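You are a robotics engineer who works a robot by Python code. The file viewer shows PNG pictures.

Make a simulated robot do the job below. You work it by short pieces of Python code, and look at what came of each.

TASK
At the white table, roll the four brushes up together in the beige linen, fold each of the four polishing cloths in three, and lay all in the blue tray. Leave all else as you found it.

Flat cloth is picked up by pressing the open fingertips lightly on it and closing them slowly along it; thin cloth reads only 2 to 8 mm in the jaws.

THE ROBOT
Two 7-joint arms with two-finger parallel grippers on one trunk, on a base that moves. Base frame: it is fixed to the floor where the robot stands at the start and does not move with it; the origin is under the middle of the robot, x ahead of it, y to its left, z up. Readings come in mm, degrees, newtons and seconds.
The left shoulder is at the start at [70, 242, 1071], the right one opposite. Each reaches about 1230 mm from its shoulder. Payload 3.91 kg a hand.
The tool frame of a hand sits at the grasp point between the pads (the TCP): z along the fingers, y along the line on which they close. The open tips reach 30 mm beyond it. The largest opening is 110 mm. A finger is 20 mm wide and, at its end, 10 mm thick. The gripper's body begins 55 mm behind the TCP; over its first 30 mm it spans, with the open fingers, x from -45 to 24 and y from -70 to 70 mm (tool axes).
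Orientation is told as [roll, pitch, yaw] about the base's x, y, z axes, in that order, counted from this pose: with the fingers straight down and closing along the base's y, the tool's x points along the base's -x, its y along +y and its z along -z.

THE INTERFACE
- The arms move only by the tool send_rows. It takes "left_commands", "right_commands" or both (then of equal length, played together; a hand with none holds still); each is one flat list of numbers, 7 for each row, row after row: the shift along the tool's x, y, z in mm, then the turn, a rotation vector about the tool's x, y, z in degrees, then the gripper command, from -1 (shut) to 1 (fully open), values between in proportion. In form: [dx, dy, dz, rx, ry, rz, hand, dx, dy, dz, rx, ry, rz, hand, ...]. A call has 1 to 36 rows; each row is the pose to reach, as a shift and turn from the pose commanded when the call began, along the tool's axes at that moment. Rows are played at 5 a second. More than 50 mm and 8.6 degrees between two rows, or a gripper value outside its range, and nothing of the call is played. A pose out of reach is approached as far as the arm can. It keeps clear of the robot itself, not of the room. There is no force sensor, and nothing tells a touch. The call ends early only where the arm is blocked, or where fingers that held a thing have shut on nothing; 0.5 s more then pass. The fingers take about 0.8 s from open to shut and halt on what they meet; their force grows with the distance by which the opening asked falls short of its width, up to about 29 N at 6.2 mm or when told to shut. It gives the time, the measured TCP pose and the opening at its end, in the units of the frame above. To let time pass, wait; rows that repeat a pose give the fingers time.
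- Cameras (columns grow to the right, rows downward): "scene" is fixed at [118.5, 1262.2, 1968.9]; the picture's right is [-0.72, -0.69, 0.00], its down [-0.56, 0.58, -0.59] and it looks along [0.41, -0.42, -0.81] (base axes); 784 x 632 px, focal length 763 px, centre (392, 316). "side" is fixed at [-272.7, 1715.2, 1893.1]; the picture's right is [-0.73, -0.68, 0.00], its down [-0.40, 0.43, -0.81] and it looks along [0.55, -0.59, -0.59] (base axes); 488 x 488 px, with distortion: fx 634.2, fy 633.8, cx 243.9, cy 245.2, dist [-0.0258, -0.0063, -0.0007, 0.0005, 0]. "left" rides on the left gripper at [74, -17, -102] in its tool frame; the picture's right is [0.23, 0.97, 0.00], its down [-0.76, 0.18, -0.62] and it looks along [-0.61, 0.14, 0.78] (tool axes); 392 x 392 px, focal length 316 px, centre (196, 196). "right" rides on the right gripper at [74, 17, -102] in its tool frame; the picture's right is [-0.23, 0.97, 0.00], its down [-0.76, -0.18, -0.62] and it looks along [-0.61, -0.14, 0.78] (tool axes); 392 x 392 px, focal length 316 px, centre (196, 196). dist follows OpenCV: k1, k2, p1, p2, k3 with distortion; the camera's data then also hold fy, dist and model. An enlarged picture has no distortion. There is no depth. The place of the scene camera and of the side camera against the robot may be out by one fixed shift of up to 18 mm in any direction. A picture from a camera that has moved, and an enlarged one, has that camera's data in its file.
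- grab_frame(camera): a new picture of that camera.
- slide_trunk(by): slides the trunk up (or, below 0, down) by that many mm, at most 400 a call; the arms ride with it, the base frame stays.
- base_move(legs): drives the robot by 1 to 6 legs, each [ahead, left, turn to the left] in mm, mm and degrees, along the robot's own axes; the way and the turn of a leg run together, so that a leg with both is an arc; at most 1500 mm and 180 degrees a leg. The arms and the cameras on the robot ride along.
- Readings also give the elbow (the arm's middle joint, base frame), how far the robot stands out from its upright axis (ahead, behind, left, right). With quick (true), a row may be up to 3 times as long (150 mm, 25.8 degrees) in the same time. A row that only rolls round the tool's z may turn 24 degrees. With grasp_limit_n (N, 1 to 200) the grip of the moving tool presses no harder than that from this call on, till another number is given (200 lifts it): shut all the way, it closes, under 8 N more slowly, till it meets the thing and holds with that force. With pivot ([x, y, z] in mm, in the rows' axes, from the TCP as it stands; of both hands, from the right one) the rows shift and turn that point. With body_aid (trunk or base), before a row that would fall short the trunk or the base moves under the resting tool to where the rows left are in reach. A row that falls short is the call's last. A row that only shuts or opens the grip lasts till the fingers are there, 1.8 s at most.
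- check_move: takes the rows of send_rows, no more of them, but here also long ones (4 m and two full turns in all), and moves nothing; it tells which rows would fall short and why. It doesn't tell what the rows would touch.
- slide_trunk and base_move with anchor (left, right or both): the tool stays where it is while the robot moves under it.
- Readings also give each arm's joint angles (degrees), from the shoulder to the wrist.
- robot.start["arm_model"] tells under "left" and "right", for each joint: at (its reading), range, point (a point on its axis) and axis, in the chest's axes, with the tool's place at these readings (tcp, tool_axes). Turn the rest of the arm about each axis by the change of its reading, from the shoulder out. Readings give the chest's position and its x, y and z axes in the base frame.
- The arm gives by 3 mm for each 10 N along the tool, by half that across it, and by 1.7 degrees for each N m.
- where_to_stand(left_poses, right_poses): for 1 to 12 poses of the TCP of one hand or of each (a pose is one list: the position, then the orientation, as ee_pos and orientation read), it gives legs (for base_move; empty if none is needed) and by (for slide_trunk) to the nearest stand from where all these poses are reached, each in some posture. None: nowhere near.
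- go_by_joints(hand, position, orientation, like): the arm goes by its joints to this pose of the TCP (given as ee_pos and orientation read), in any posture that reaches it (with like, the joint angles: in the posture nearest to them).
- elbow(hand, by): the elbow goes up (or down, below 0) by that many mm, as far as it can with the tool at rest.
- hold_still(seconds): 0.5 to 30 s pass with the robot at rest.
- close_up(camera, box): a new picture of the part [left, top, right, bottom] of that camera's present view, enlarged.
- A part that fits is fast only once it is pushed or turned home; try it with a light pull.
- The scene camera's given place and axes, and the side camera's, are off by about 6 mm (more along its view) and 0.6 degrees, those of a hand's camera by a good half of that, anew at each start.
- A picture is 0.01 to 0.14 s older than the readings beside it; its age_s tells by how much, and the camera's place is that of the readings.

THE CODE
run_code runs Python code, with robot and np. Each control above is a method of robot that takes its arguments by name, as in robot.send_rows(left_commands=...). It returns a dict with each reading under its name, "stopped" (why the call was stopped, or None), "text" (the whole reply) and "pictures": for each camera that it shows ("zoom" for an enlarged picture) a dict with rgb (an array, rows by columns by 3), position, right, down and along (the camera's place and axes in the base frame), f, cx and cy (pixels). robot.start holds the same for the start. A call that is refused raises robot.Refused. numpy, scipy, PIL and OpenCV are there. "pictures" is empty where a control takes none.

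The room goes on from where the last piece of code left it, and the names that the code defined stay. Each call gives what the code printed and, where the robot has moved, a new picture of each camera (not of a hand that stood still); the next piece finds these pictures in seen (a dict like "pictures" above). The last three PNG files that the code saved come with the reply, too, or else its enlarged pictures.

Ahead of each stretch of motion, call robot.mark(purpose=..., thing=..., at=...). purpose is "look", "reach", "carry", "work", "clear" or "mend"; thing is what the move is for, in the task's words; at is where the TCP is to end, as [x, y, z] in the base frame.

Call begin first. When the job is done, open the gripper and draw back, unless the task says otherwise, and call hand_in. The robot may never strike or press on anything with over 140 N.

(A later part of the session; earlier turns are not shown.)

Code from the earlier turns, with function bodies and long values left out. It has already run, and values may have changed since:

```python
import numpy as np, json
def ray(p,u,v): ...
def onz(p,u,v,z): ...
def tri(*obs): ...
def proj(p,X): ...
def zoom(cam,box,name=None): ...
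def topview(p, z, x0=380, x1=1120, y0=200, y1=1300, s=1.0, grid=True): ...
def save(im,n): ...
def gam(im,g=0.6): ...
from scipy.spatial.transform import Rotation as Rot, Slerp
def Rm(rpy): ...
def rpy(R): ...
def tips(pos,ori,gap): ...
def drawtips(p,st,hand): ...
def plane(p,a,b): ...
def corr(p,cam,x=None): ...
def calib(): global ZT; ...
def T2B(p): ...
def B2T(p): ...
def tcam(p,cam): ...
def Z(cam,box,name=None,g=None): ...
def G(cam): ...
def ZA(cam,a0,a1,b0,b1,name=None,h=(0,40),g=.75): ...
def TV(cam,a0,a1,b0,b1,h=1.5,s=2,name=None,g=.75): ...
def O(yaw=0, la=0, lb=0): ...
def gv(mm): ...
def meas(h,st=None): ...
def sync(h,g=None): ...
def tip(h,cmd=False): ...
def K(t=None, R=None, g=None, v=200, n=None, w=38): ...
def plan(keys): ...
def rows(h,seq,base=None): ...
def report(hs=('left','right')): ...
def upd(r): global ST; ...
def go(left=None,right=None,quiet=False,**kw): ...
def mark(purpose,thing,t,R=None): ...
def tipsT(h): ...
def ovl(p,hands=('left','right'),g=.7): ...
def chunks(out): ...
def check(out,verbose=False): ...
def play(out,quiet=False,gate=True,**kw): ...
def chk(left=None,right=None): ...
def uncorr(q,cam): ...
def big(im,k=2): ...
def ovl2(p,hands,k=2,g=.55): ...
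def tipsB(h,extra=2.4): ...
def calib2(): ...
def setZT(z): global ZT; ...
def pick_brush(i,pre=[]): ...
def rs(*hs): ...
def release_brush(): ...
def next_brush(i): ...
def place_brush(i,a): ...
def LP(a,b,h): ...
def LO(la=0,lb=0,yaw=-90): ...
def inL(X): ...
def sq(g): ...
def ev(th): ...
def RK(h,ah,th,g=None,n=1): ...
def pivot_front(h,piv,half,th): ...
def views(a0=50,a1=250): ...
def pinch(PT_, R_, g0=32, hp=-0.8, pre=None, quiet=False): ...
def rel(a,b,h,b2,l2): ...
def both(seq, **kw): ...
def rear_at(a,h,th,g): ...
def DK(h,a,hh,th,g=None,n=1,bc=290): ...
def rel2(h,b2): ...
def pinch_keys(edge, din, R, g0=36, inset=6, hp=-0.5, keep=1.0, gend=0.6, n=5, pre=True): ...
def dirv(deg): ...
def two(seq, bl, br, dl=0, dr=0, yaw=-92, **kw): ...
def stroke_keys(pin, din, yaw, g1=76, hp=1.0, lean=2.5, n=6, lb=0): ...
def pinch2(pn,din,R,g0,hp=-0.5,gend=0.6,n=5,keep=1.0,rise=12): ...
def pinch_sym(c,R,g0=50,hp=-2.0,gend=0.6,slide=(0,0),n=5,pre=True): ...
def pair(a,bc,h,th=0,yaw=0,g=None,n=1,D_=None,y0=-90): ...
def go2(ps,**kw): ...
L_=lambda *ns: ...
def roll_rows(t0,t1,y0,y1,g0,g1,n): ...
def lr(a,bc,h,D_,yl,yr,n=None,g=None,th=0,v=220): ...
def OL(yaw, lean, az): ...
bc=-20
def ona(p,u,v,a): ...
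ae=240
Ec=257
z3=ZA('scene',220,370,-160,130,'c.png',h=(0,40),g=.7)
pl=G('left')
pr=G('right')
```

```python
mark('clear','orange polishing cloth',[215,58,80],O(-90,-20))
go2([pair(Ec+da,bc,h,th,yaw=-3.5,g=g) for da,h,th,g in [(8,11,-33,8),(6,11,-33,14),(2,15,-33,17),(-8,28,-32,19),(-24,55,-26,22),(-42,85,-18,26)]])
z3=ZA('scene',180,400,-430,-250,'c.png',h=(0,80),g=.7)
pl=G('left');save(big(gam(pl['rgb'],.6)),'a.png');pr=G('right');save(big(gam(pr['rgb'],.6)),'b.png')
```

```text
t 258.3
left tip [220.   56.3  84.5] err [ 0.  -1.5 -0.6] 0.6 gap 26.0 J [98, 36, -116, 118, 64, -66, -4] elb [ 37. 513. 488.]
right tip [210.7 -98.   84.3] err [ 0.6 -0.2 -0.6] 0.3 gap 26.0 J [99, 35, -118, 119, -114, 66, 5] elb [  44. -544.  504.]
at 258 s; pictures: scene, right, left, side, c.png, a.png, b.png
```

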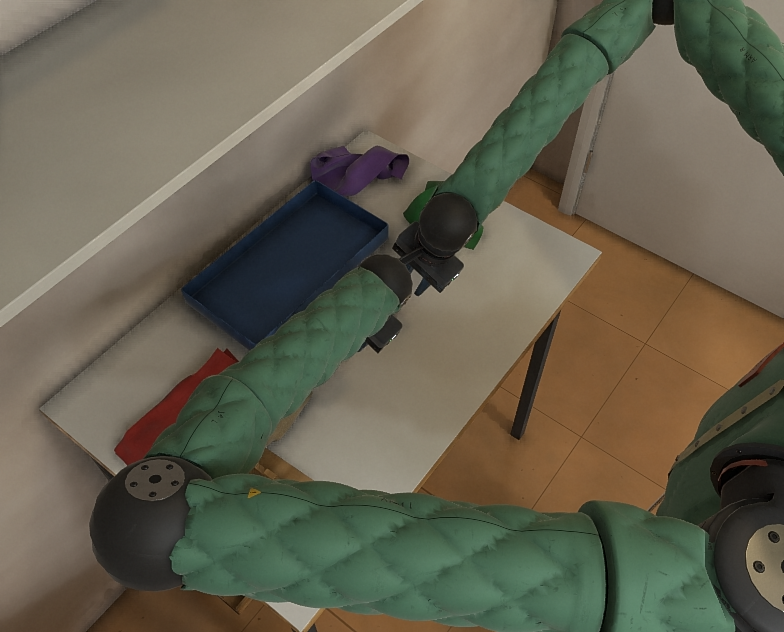

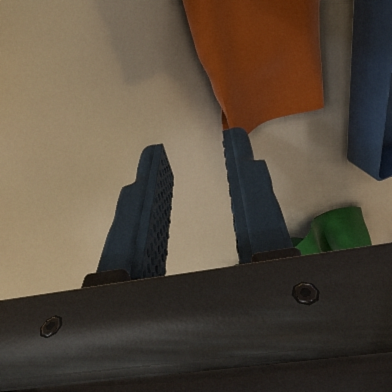

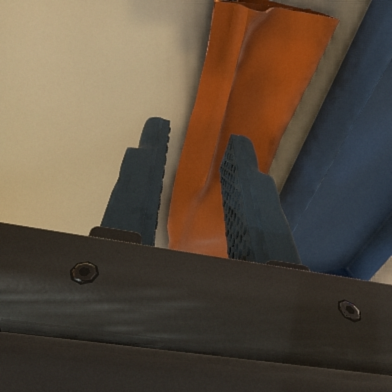

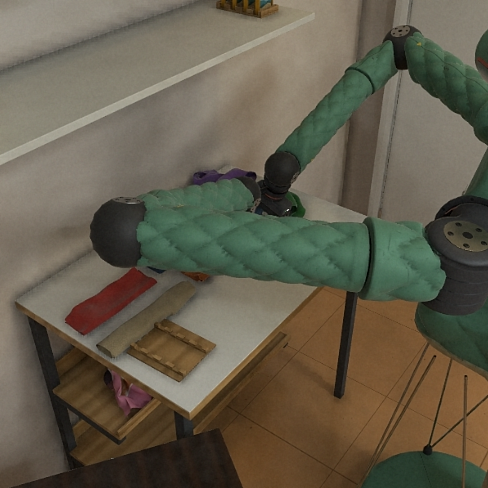

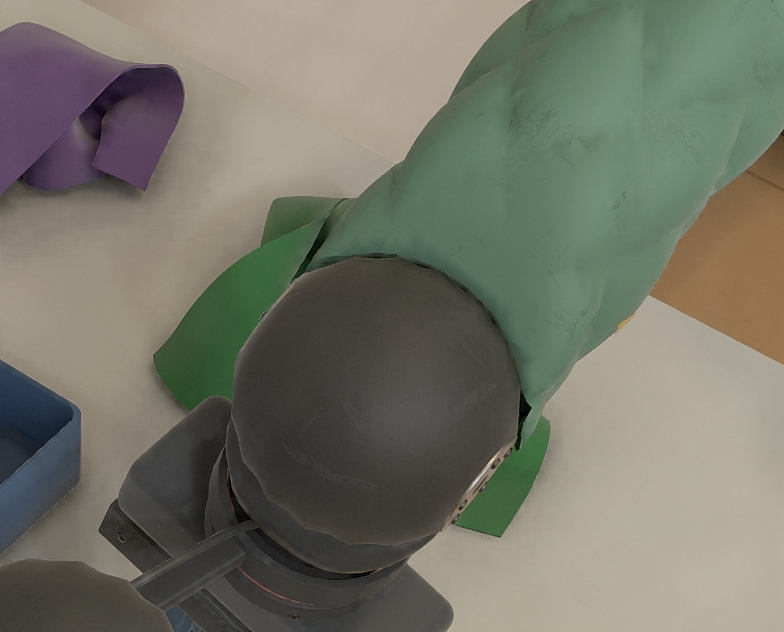

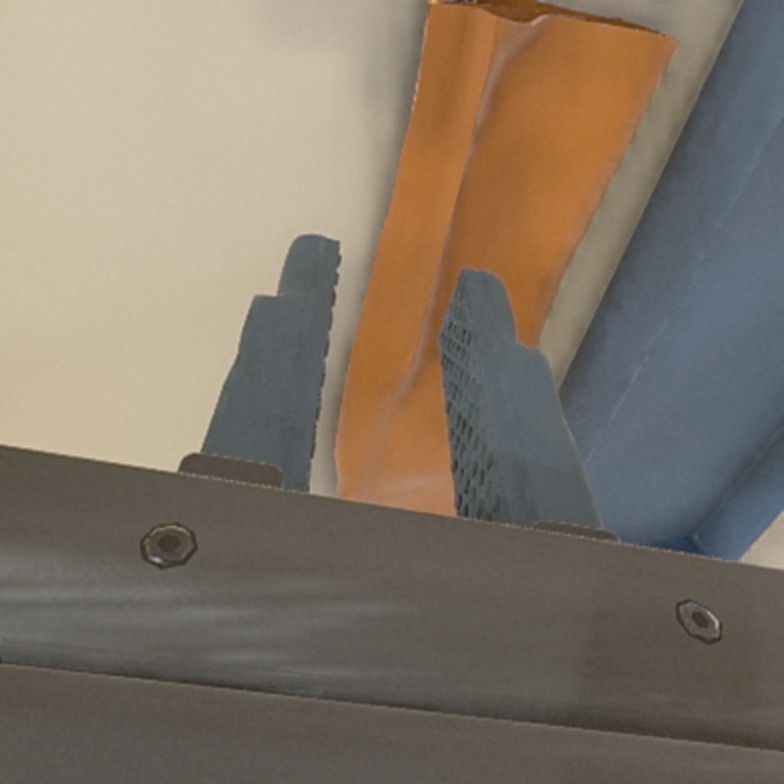

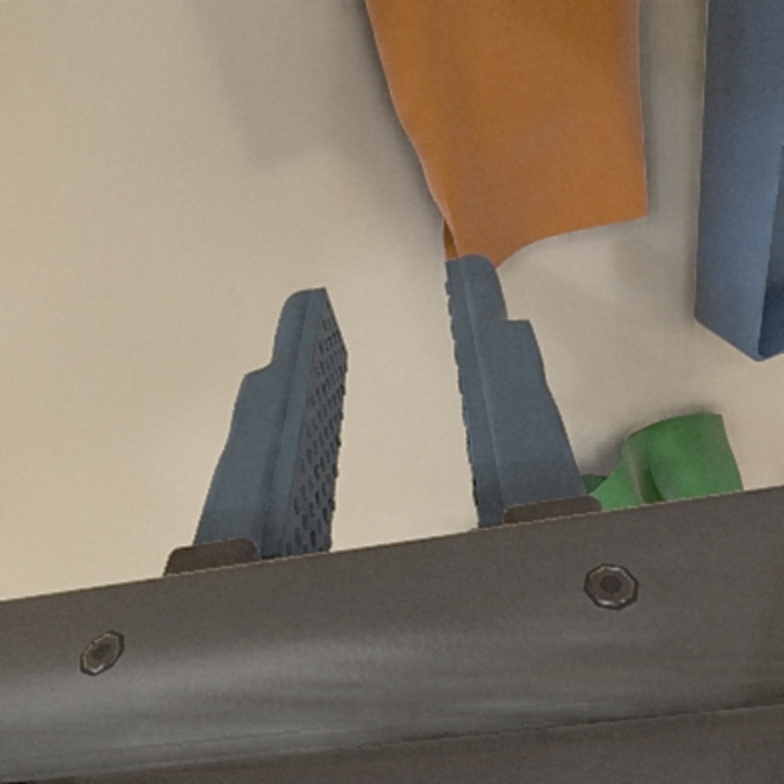

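```python
mark('reach','green polishing cloth',[205,-275,115],O(-90))
go(right=[K([200,-190,110],O(-90,-10),g=40),K([205,-270,120],O(-90,-4),g=54)])
zs=ZA('scene',180,400,-430,-260,'c.png',h=(0,70),g=.65)
zd=ZA('side',180,400,-430,-260,'a.png',h=(0,70),g=.65)
zr=ZA('right',180,400,-430,-260,'b.png',h=(0,70),g=.6)
```

```text
t 260.7
right tip [ 205.9 -271.3  118.9] err [ 1.  -1.4 -1.1] 0.3 gap 54.0 J [105, 52, -120, 118, -94, 68, -26] elb [ -66. -669.  520.]
at 261 s; pictures: scene, right, side, c.png, a.png, b.png
```

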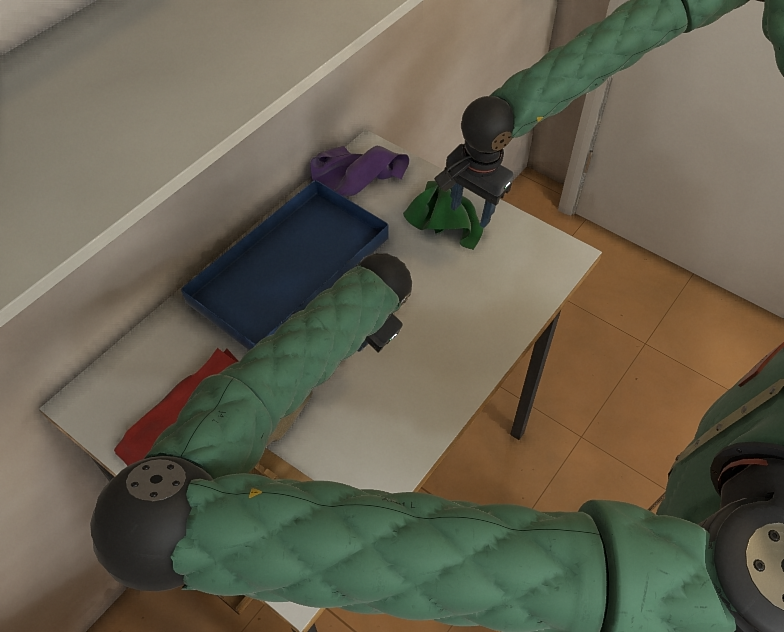

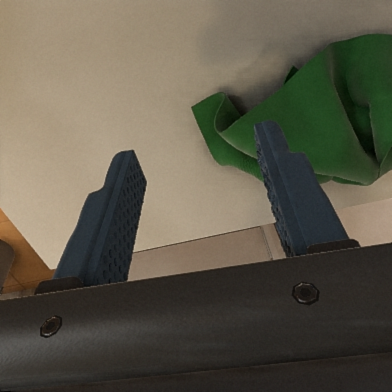

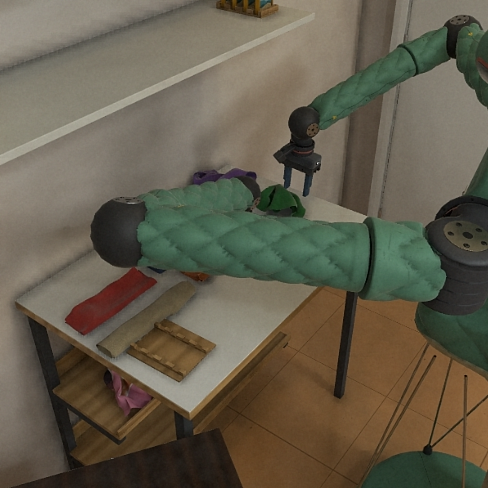

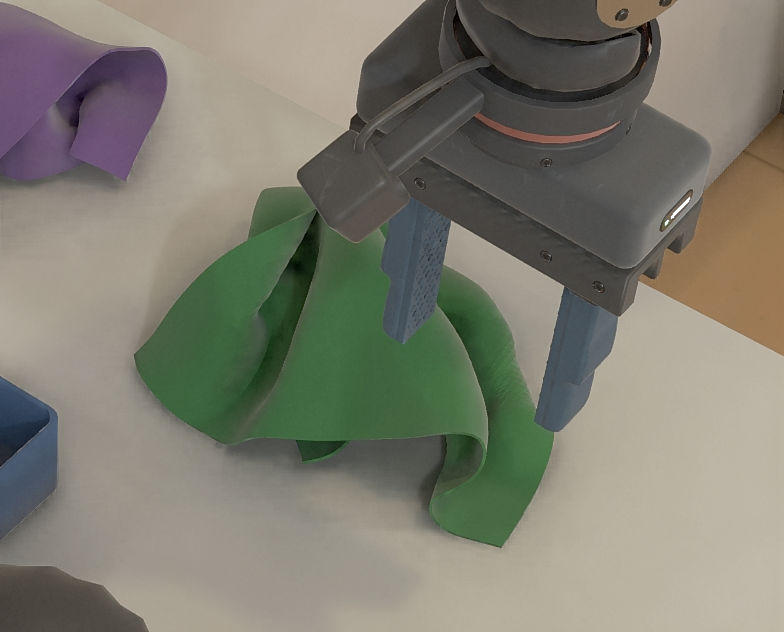

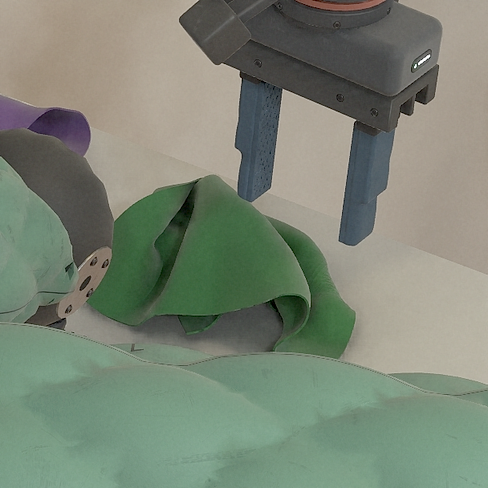

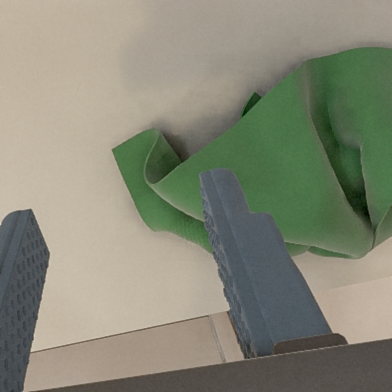

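```python
print('C1',tri((zs,502,546),(zr,112,150)))
print('C2',tri((zs,135,355),(pr,720/2,415/2)))
print('C3',tri((zs,303,460),(zr,254,93),(zd,186,334)))
print('kink',tri((zs,228,443),(zr,305,61),(zd,135,324)))
print('e1',tri((zs,430,508),(zr,157,129)))
print('arch',tri((zs,483,440),(zr,147,178),(zd,308,300)))
print('apex',tri((zd,211,175),(zr,365,255)))
for uv in [(160,400),(200,275),(260,190),(250,237),(548,445),(527,500)]: print(uv,[onz(zs,*uv,h).round(0) for h in(2,20,40)])
z6=ZA('scene',300,390,-350,-255,'a.png',h=(0,50),g=.6)
z7=ZA('side',300,390,-350,-255,'b.png',h=(0,50),g=.6)
z8=ZA('right',185,260,-380,-280,'c.png',h=(0,40),g=.6)
```

```text
C1 (array([ 203.3, -296.3,    0.8]), [0.7, 0.7])
C2 (array([ 373.4, -291.2,    1. ]), [1.1, 1.1])
C3 (array([ 285.7, -282.2,    5.8]), [0.7, 0.6, 0.4])
kink (array([ 312.9, -271.4,    7.2]), [0.3, 0.4, 0.4])
e1 (array([ 230.2, -285.6,   13.8]), [0.8, 0.8])
arch (array([ 218.1, -298.4,   46.3]), [1.8, 2.6, 1.4])
apex (array([ 334.8, -376.5,   47.2]), [0.4, 0.4])
(160, 400) [array([ 350., -278.,    2.]), array([ 340., -264.,   20.]), array([ 329., -249.,   40.])]
(200, 275) [array([ 377., -341.,    2.]), array([ 367., -327.,   20.]), array([ 356., -311.,   40.])]
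(260, 190) [array([ 386., -395.,    2.]), array([ 376., -379.,   20.]), array([ 365., -362.,   40.])]
(250, 237) [array([ 374., -371.,    2.]), array([ 364., -356.,   20.]), array([ 353., -339.,   40.])]
(548, 445) [array([ 217., -349.,    2.]), array([ 209., -335.,   20.]), array([ 201., -318.,   40.])]
(527, 500) [array([ 208., -321.,    2.]), array([ 200., -307.,   20.]), array([ 192., -291.,   40.])]
at 261 s; pictures: a.png, b.png, c.png
```

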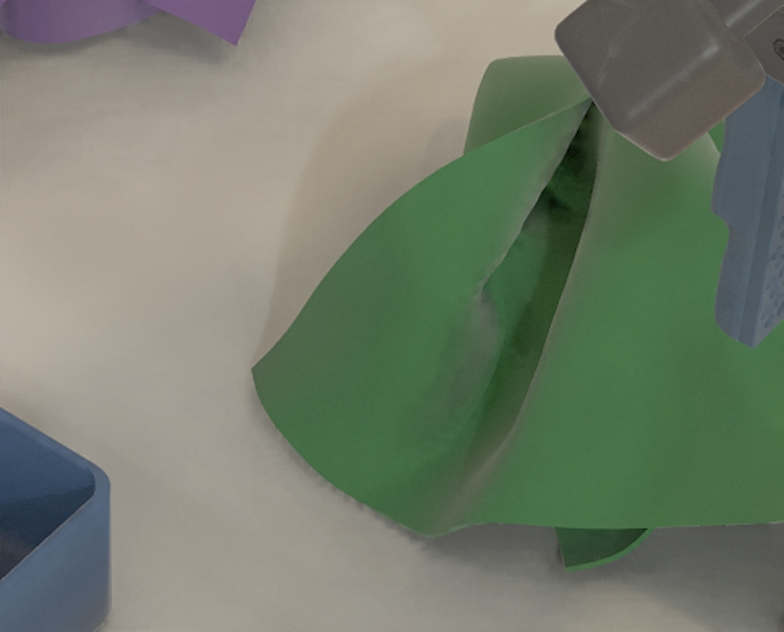

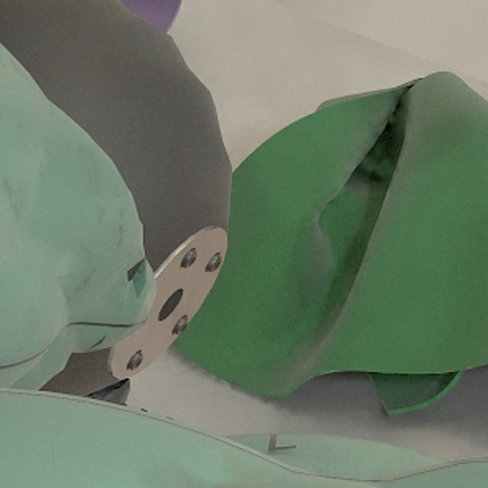

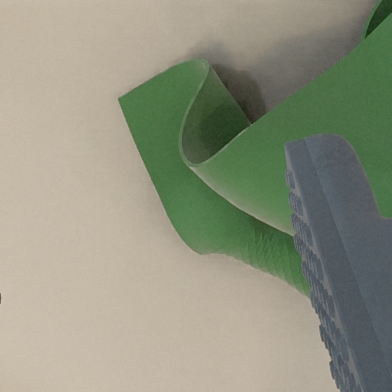

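```python
rs()
RR=O(-108);c=np.array([335,-290.]);sl=np.array([2,6.])
mark('reach','green polishing cloth',[*c,0],RR)
go(right=[K([300,-282,85],O(-104),g=52),K([*(c-sl),45],RR)]+pinch_sym(c-sl,RR,g0=52,hp=-2.0,slide=sl,n=5))
pr=G('right');save(big(gam(pr['rgb'],.6)),'b.png')
zs=ZA('scene',180,400,-430,-260,'c.png',h=(0,70),g=.65)
```

```text
t 264.3
right tip [ 335.1 -289.4    2.1] err [0.2 0.6 2.7] 0.2 gap 2.8 J [94, 42, -120, 93, -88, 62, -23] elb [   8. -601.  458.]
at 264 s; pictures: scene, right, side, b.png, c.png
```

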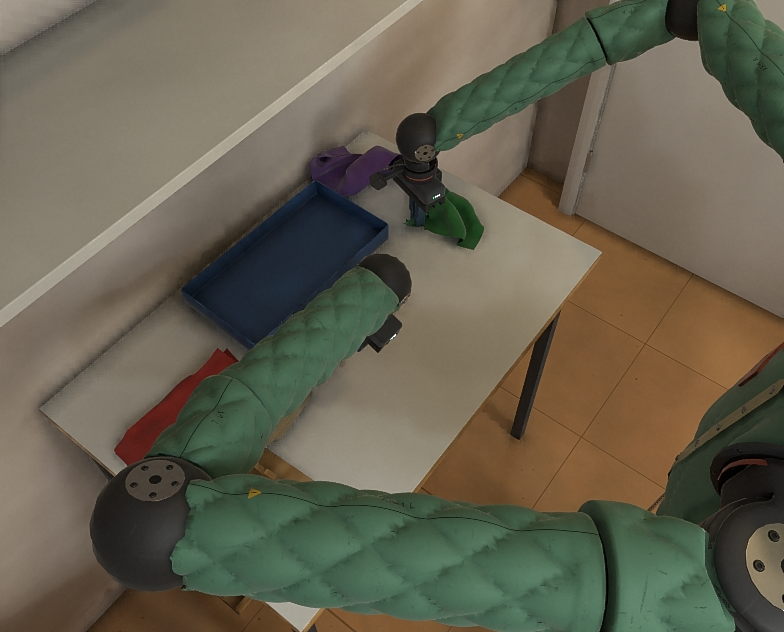

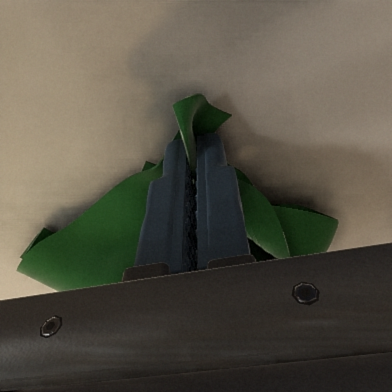

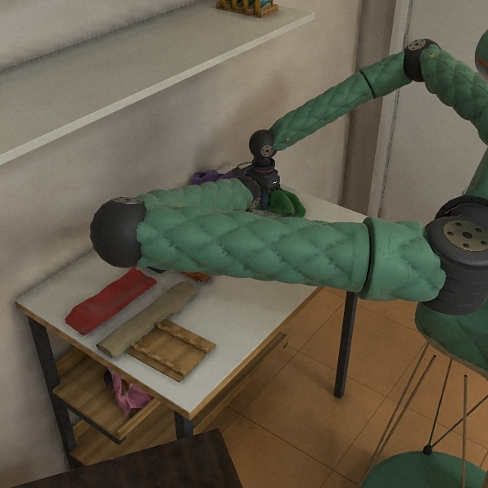

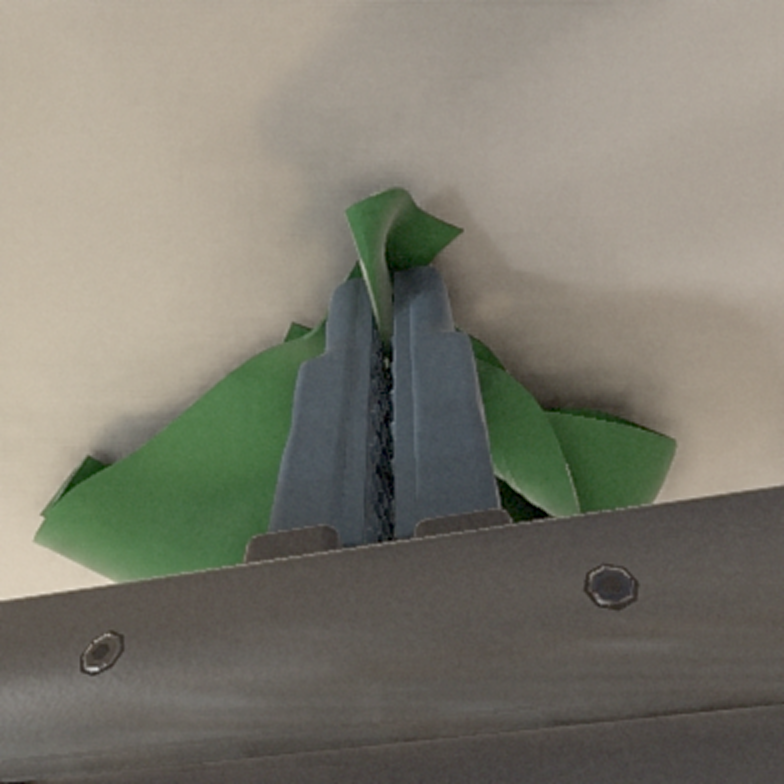

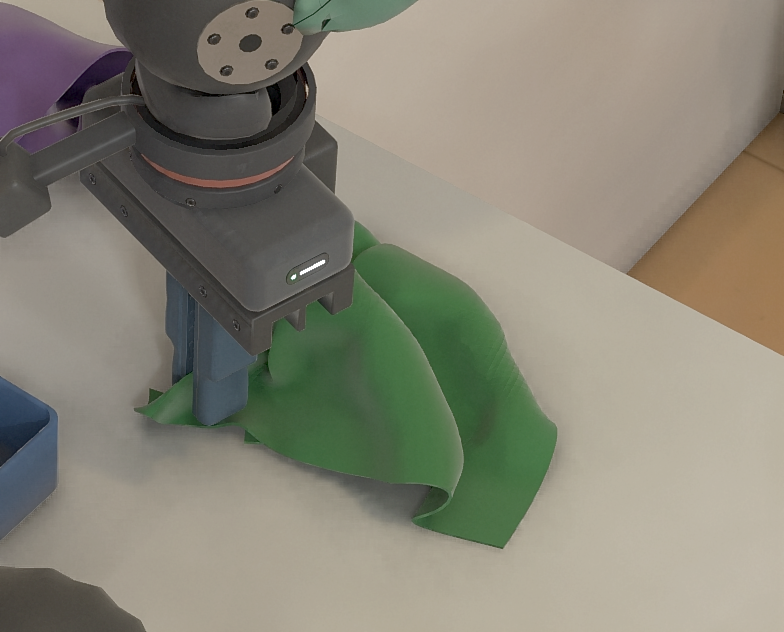

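```python
mark('work','green polishing cloth',[372,-305,85],RR)
go(right=[K([337,-291,14],n=2),K([352,-297,50],n=2),K([372,-305,85],n=2)])
pr=G('right');save(big(gam(pr['rgb'],.6)),'b.png')
zs=ZA('scene',180,400,-430,-260,'c.png',h=(0,90),g=.65)
zd=ZA('side',180,400,-430,-260,'a.png',h=(0,90),g=.65)
```

```text
t 265.9
right tip [ 372.1 -304.3   85.6] err [0.1 0.5 0.6] 0.3 gap 2.8 J [99, 43, -118, 90, -83, 68, -28] elb [   2. -605.  492.]
at 266 s; pictures: scene, right, side, b.png, c.png, a.png
```

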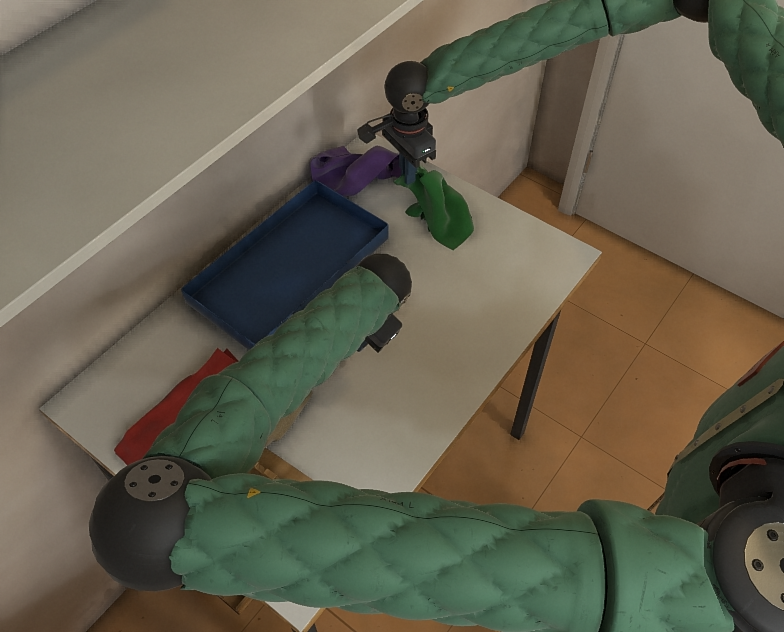

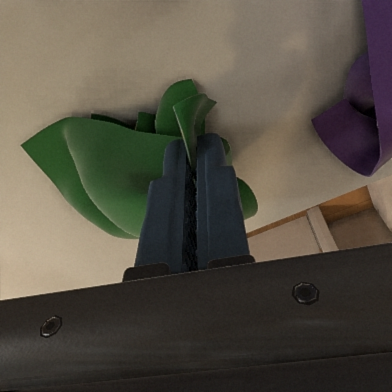

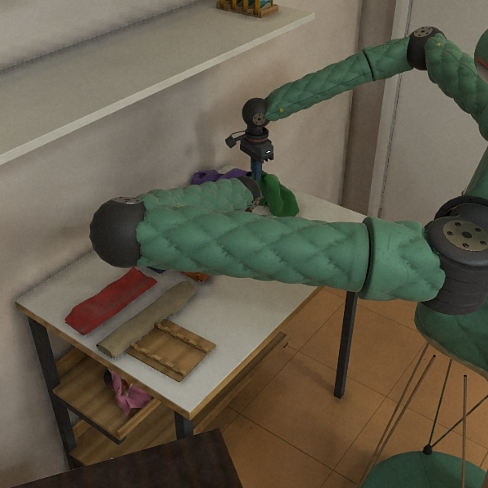

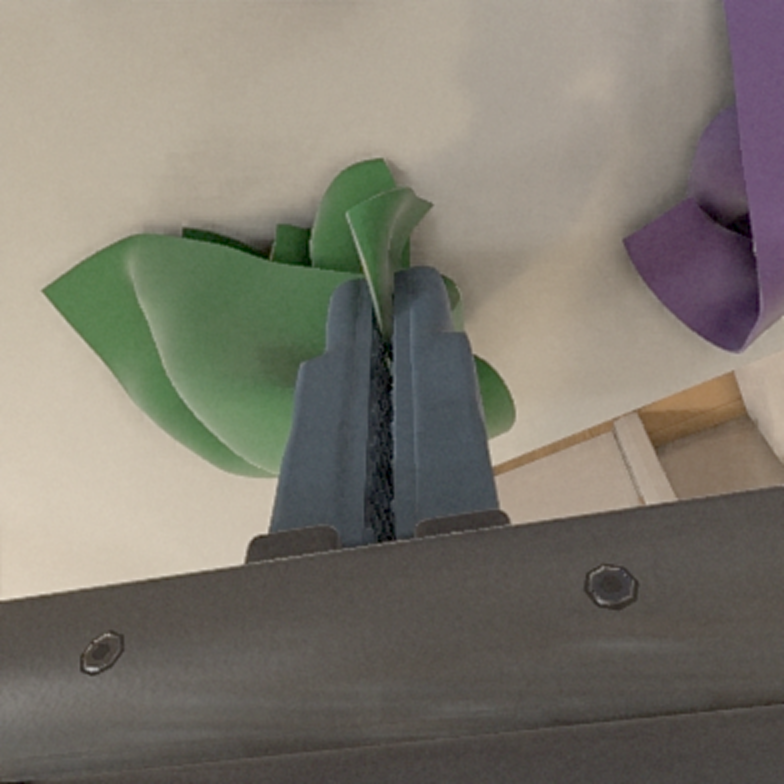

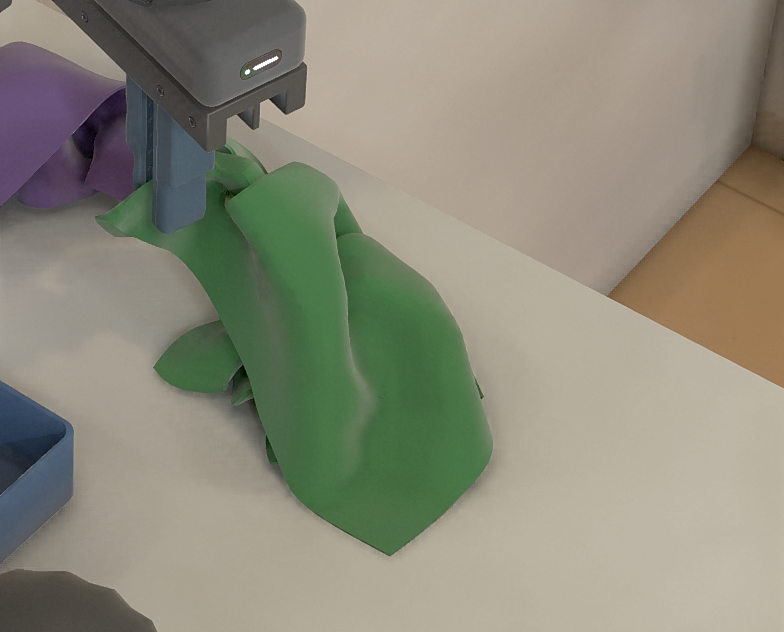

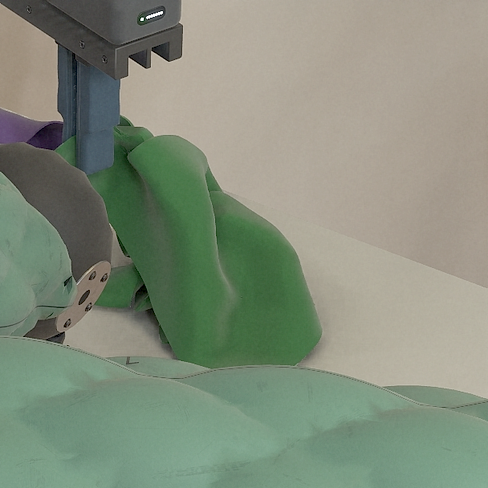

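```python
print('C1',tri((zs,390,555),(pr,43/2,291/2)))
print('e',tri((zs,295,495),(pr,135/2,234/2)))
print('C3',tri((zs,154,367),(pr,382/2,158/2)))
print('x',tri((zs,268,461),(pr,183/2,228/2)))
print('x2',tri((zs,234,404),(pr,277/2,225/2)))
print('C2',tri((zs,96,216),(pr,432/2,205/2)))
for uv in [(440,515),(490,460),(481,397),(340,528)]: print(uv,[onz(zs,*uv,h).round(0) for h in(2,10,20)])
for uv in [(90,345),(125,390),(180,440),(240,475)]: print('R',uv,[onz(pr,uv[0]/2,uv[1]/2,h).round(0) for h in(2,10,20)])
```

```text
C1 (array([ 234.2, -271.4,    0.5]), [0.3, 0.3])
e (array([ 282.6, -272.7,    2.2]), [0.1, 0.1])
C3 (array([ 372.3, -296.3,    0. ]), [0.5, 0.5])
x (array([ 300.7, -279.2,    5.1]), [0.1, 0.1])
x2 (array([ 330. , -295.3,    6. ]), [0.2, 0.2])
C2 (array([ 392.8, -285.9,   84.3]), [1.4, 1.4])
(440, 515) [array([ 230., -300.,    2.]), array([ 226., -294.,   10.]), array([ 222., -286.,   20.])]
(490, 460) [array([ 230., -337.,    2.]), array([ 227., -331.,   10.]), array([ 222., -323.,   20.])]
(481, 397) [array([ 253., -364.,    2.]), array([ 249., -357.,   10.]), array([ 244., -349.,   20.])]
(340, 528) [array([ 258., -270.,    2.]), array([ 254., -264.,   10.]), array([ 250., -256.,   20.])]
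R (90, 345) [array([ 231., -298.,    2.]), array([ 238., -296.,   10.]), array([ 247., -293.,   20.])]
R (125, 390) [array([ 226., -322.,    2.]), array([ 233., -319.,   10.]), array([ 242., -315.,   20.])]
R (180, 440) [array([ 227., -356.,    2.]), array([ 233., -352.,   10.]), array([ 242., -346.,   20.])]
R (240, 475) [array([ 235., -388.,    2.]), array([ 242., -383.,   10.]), array([ 250., -376.,   20.])]
at 266 s; pictures: none, as the robot has not moved
```

```python
RL=O(-90);c=np.array([263,-283.]);sl=np.array([0,6.])
mark('reach','green polishing cloth',[*c,0],RL)
kl=[K([240,-120,85],O(-90,-8),g=40,v=250),K([258,-255,55],O(-90),g=49,v=250),K([*(c-sl),30],RL)]+pinch_sym(c-sl,RL,g0=49,hp=-2.2,slide=sl,n=5)
kr=[K([372,-305,82],O(-114,14)),K([370,-305,78],O(-120,26)),K([369,-305,76]),None,None,K([367,-304,73]),None,K([364,-304,70]),K([361,-303,67]),K([358,-303,64]),K([356,-302,62]),K([354,-302,60])]
go(left=kl,right=kr)
pl=G('left');save(big(gam(pl['rgb'],.6)),'a.png')
pr=G('right');save(big(gam(pr['rgb'],.6)),'b.png')
zs=ZA('scene',180,400,-430,-260,'c.png',h=(0,90),g=.65)
```

```text
t 270.2
left tip [ 265.8 -284.1    1.6] err [ 2.6 -1.   2.4] 0.5 gap 5.9 J [85, -1, -108, 76, 88, -71, -11] elb [119. 176. 388.]
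right tip [ 353.8 -301.2   60.2] err [-0.2  0.8  0.2] 0.2 gap 2.8 J [94, 35, -118, 75, -64, 88, -27] elb [  47. -544.  460.]
at 270 s; pictures: scene, right, left, side, a.png, b.png, c.png
```

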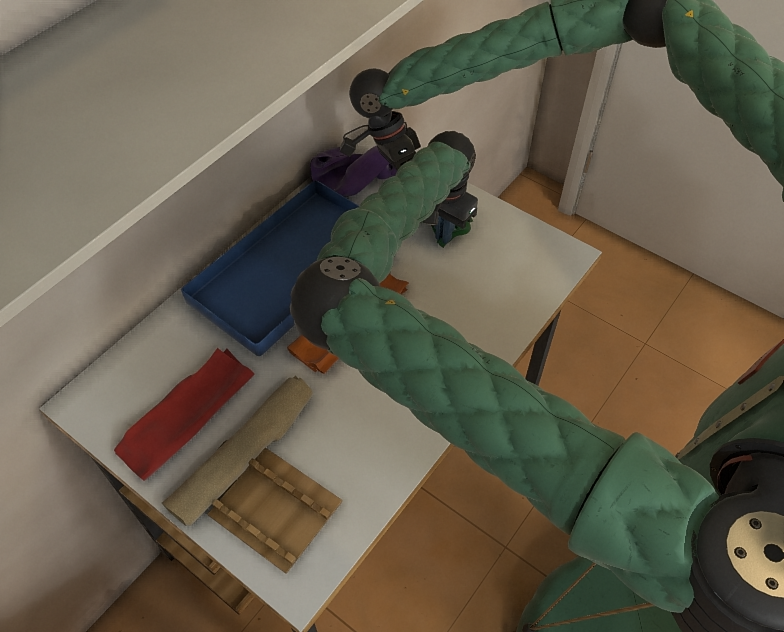

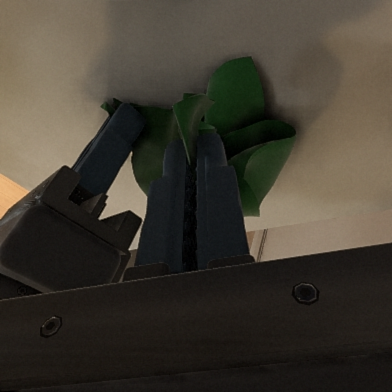

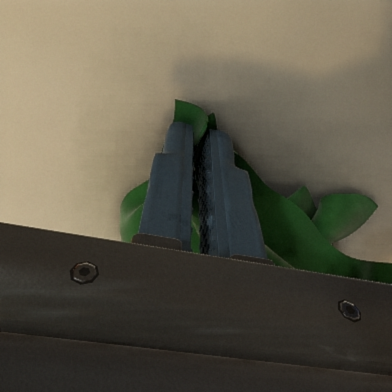

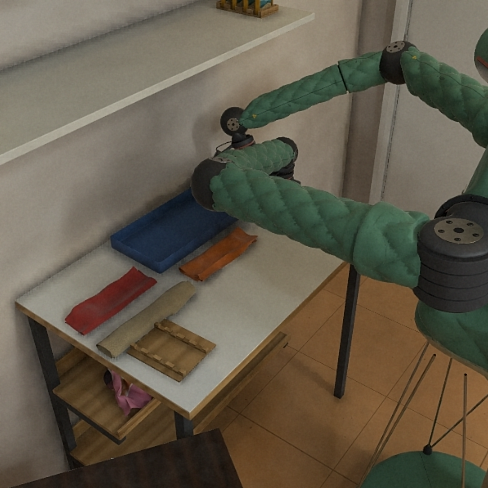

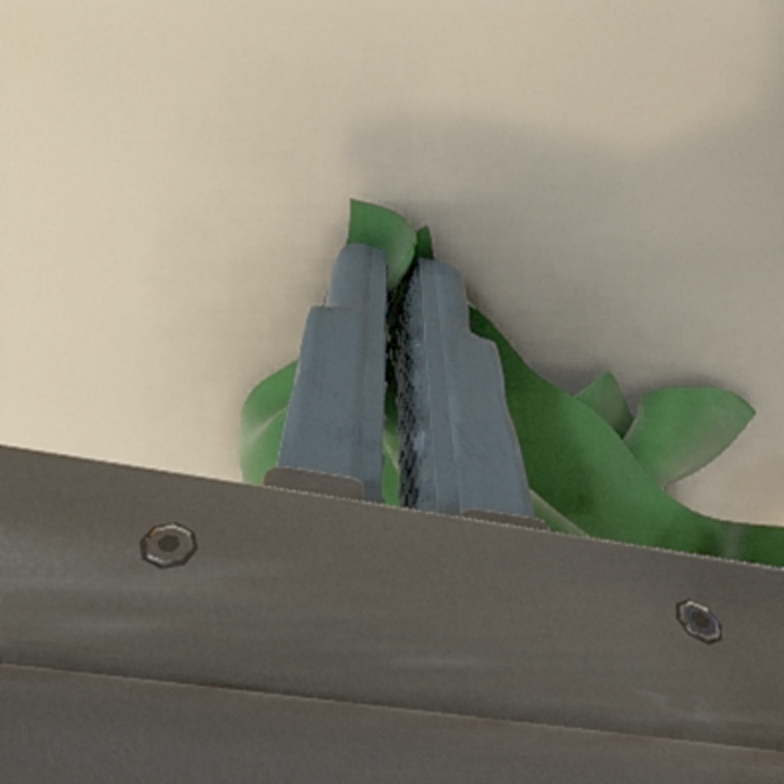

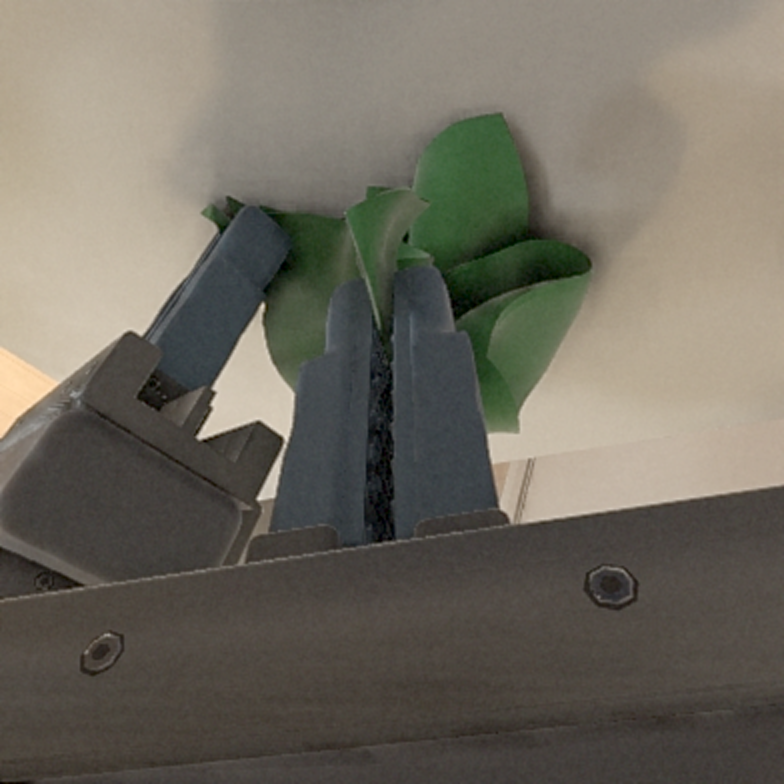

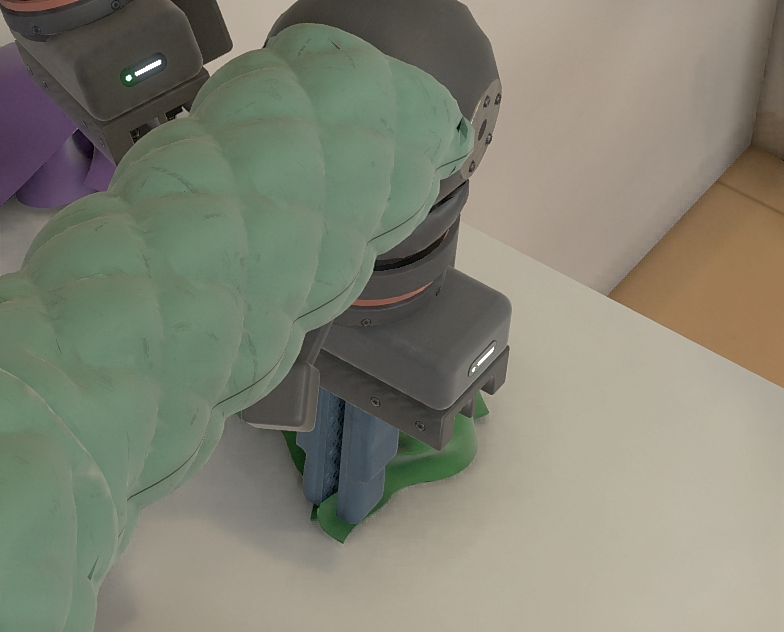

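```python
def PL(a,b,h,az,D_,lo=16,th=0,n=None,g=None,v=200,y0=-180):
    # both hands closing along the held edge; az = azimuth of right->left direction; lo = outward lean; th = lean toward az-90
    d=dirv(az)*D_/2;Rz=Rot.from_euler('z',az-90,degrees=True).as_matrix()
    return K([a+d[0],b+d[1],h],Rz@O(y0,th,lo),g=g,n=n,v=v),K([a-d[0],b-d[1],h],Rz@O(y0,th,-lo),g=g,n=n,v=v)
mark('work','green polishing cloth',[215,-255,130],RL)
go2([(K([263,-283,14],n=2),K([354,-303,66],n=2)),(K([250,-278,55],O(-98,-10)),K([352,-308,88],O(-120,22))),PL(280,-293,135,150,122,lo=17)])
pl=G('left');save(big(gam(pl['rgb'],.6)),'a.png')
pr=G('right');save(big(gam(pr['rgb'],.6)),'b.png')
zs=ZA('scene',200,380,-400,-230,'c.png',h=(0,140),g=.65)
```

```text
t 272.4
left tip [ 232.  -263.6  133. ] err [ 4.5 -1.2 -2.1] 0.8 gap 3.6 J [97, 6, -107, 98, 77, -65, -24] elb [121. 249. 496.]
right tip [ 329.6 -320.1  134.3] err [-2.8  3.2 -0.9] 0.9 gap 3.6 J [100, 46, -115, 88, -66, 79, -24] elb [ -17. -626.  498.]
at 273 s; pictures: scene, right, left, side, a.png, b.png, c.png
```

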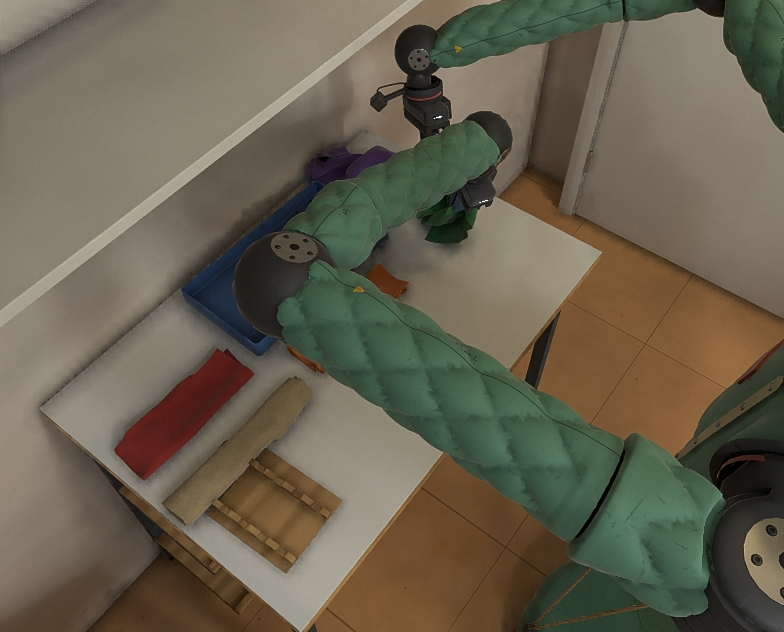

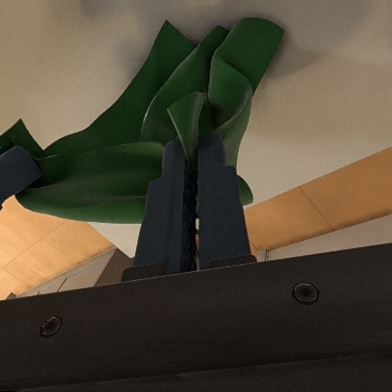

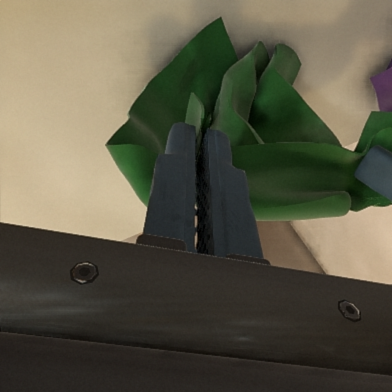

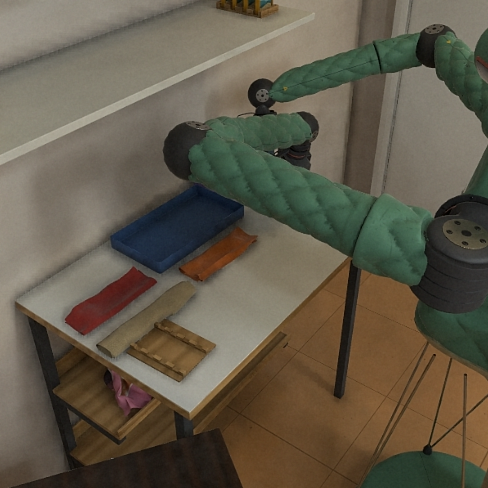

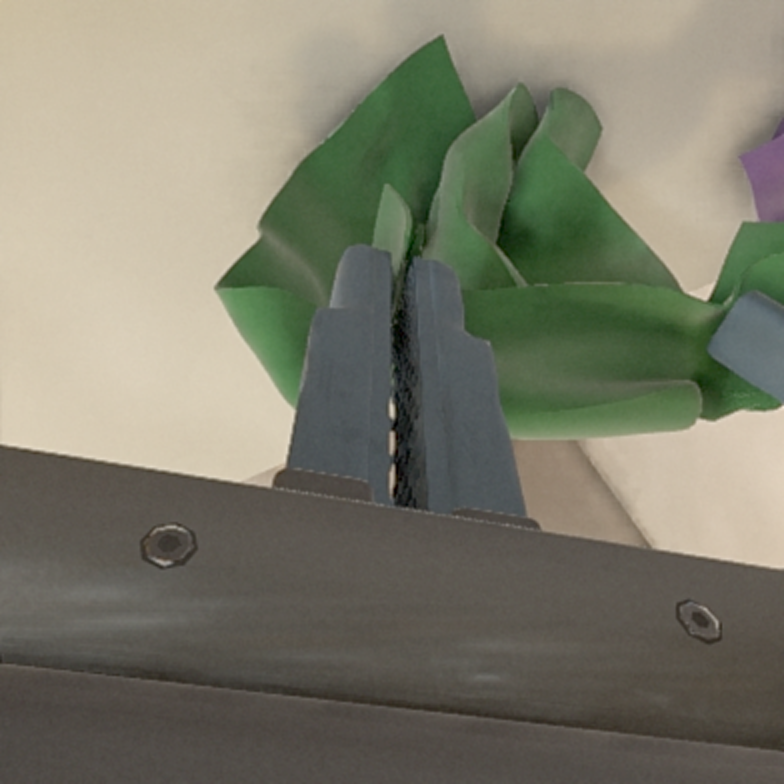

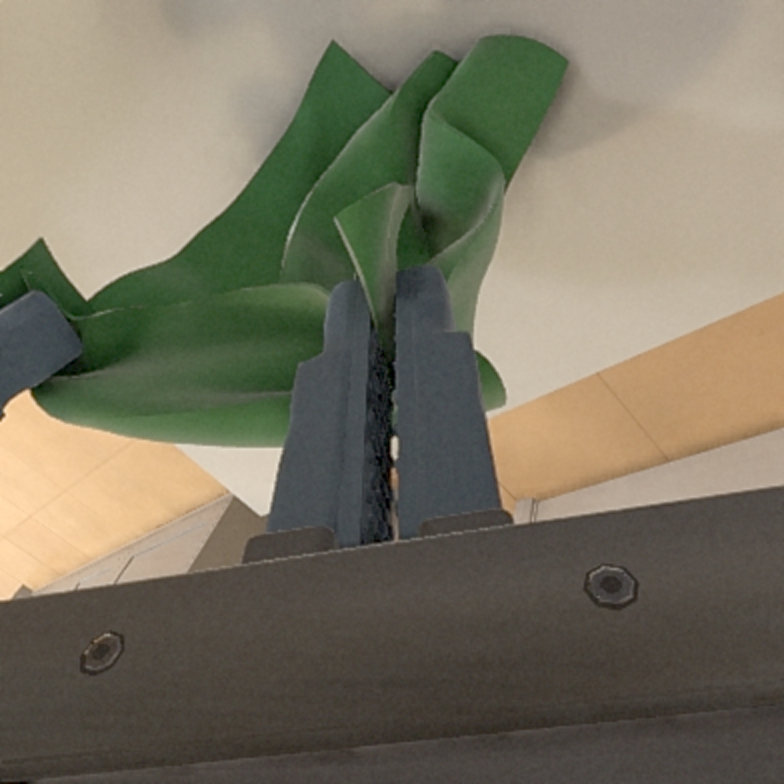

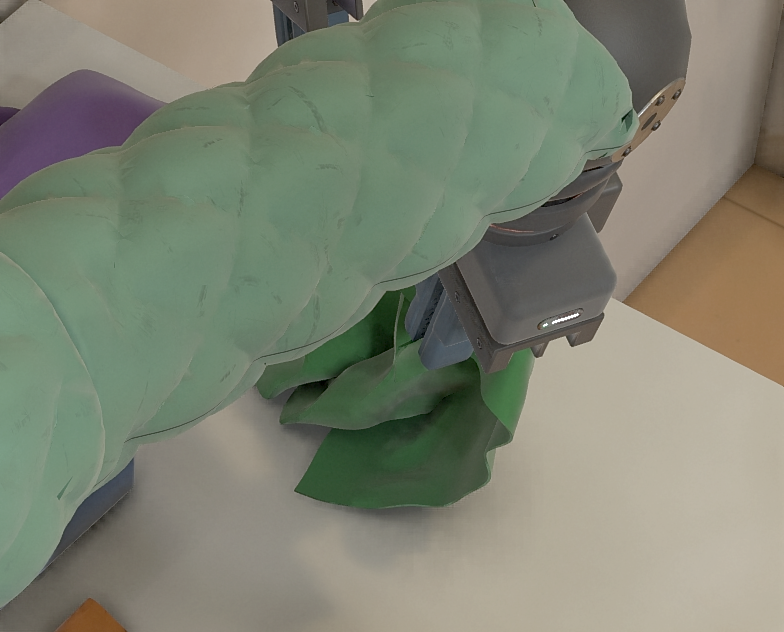

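```python
mark('work','green polishing cloth',[130,-235,270],O(-180))
go2([PL(268,-293,155,144,111,lo=19,n=1),PL(200,-292,235,115,110,lo=19),PL(130,-290,275,90,110,lo=19),PL(130,-290,275,90,110,lo=19,n=2)])
pl=G('left');save(big(gam(pl['rgb'],.6)),'a.png')
pr=G('right');save(big(gam(pr['rgb'],.6)),'b.png')
zs=ZA('scene',90,170,-430,-150,'c.png',h=(0,280),g=.65)
```

```text
t 275.1
left tip [ 131.5 -236.8  273.1] err [ 1.3 -1.9 -1.9] 0.3 gap 3.1 J [101, 16, -97, 110, 97, -64, -87] elb [104. 337. 542.]
right tip [ 130.8 -343.2  274.4] err [ 0.9  1.6 -0.7] 0.5 gap 3.1 J [118, 72, -117, 124, -70, 71, 47] elb [-233. -767.  524.]
at 276 s; pictures: scene, right, left, side, a.png, b.png, c.png
```

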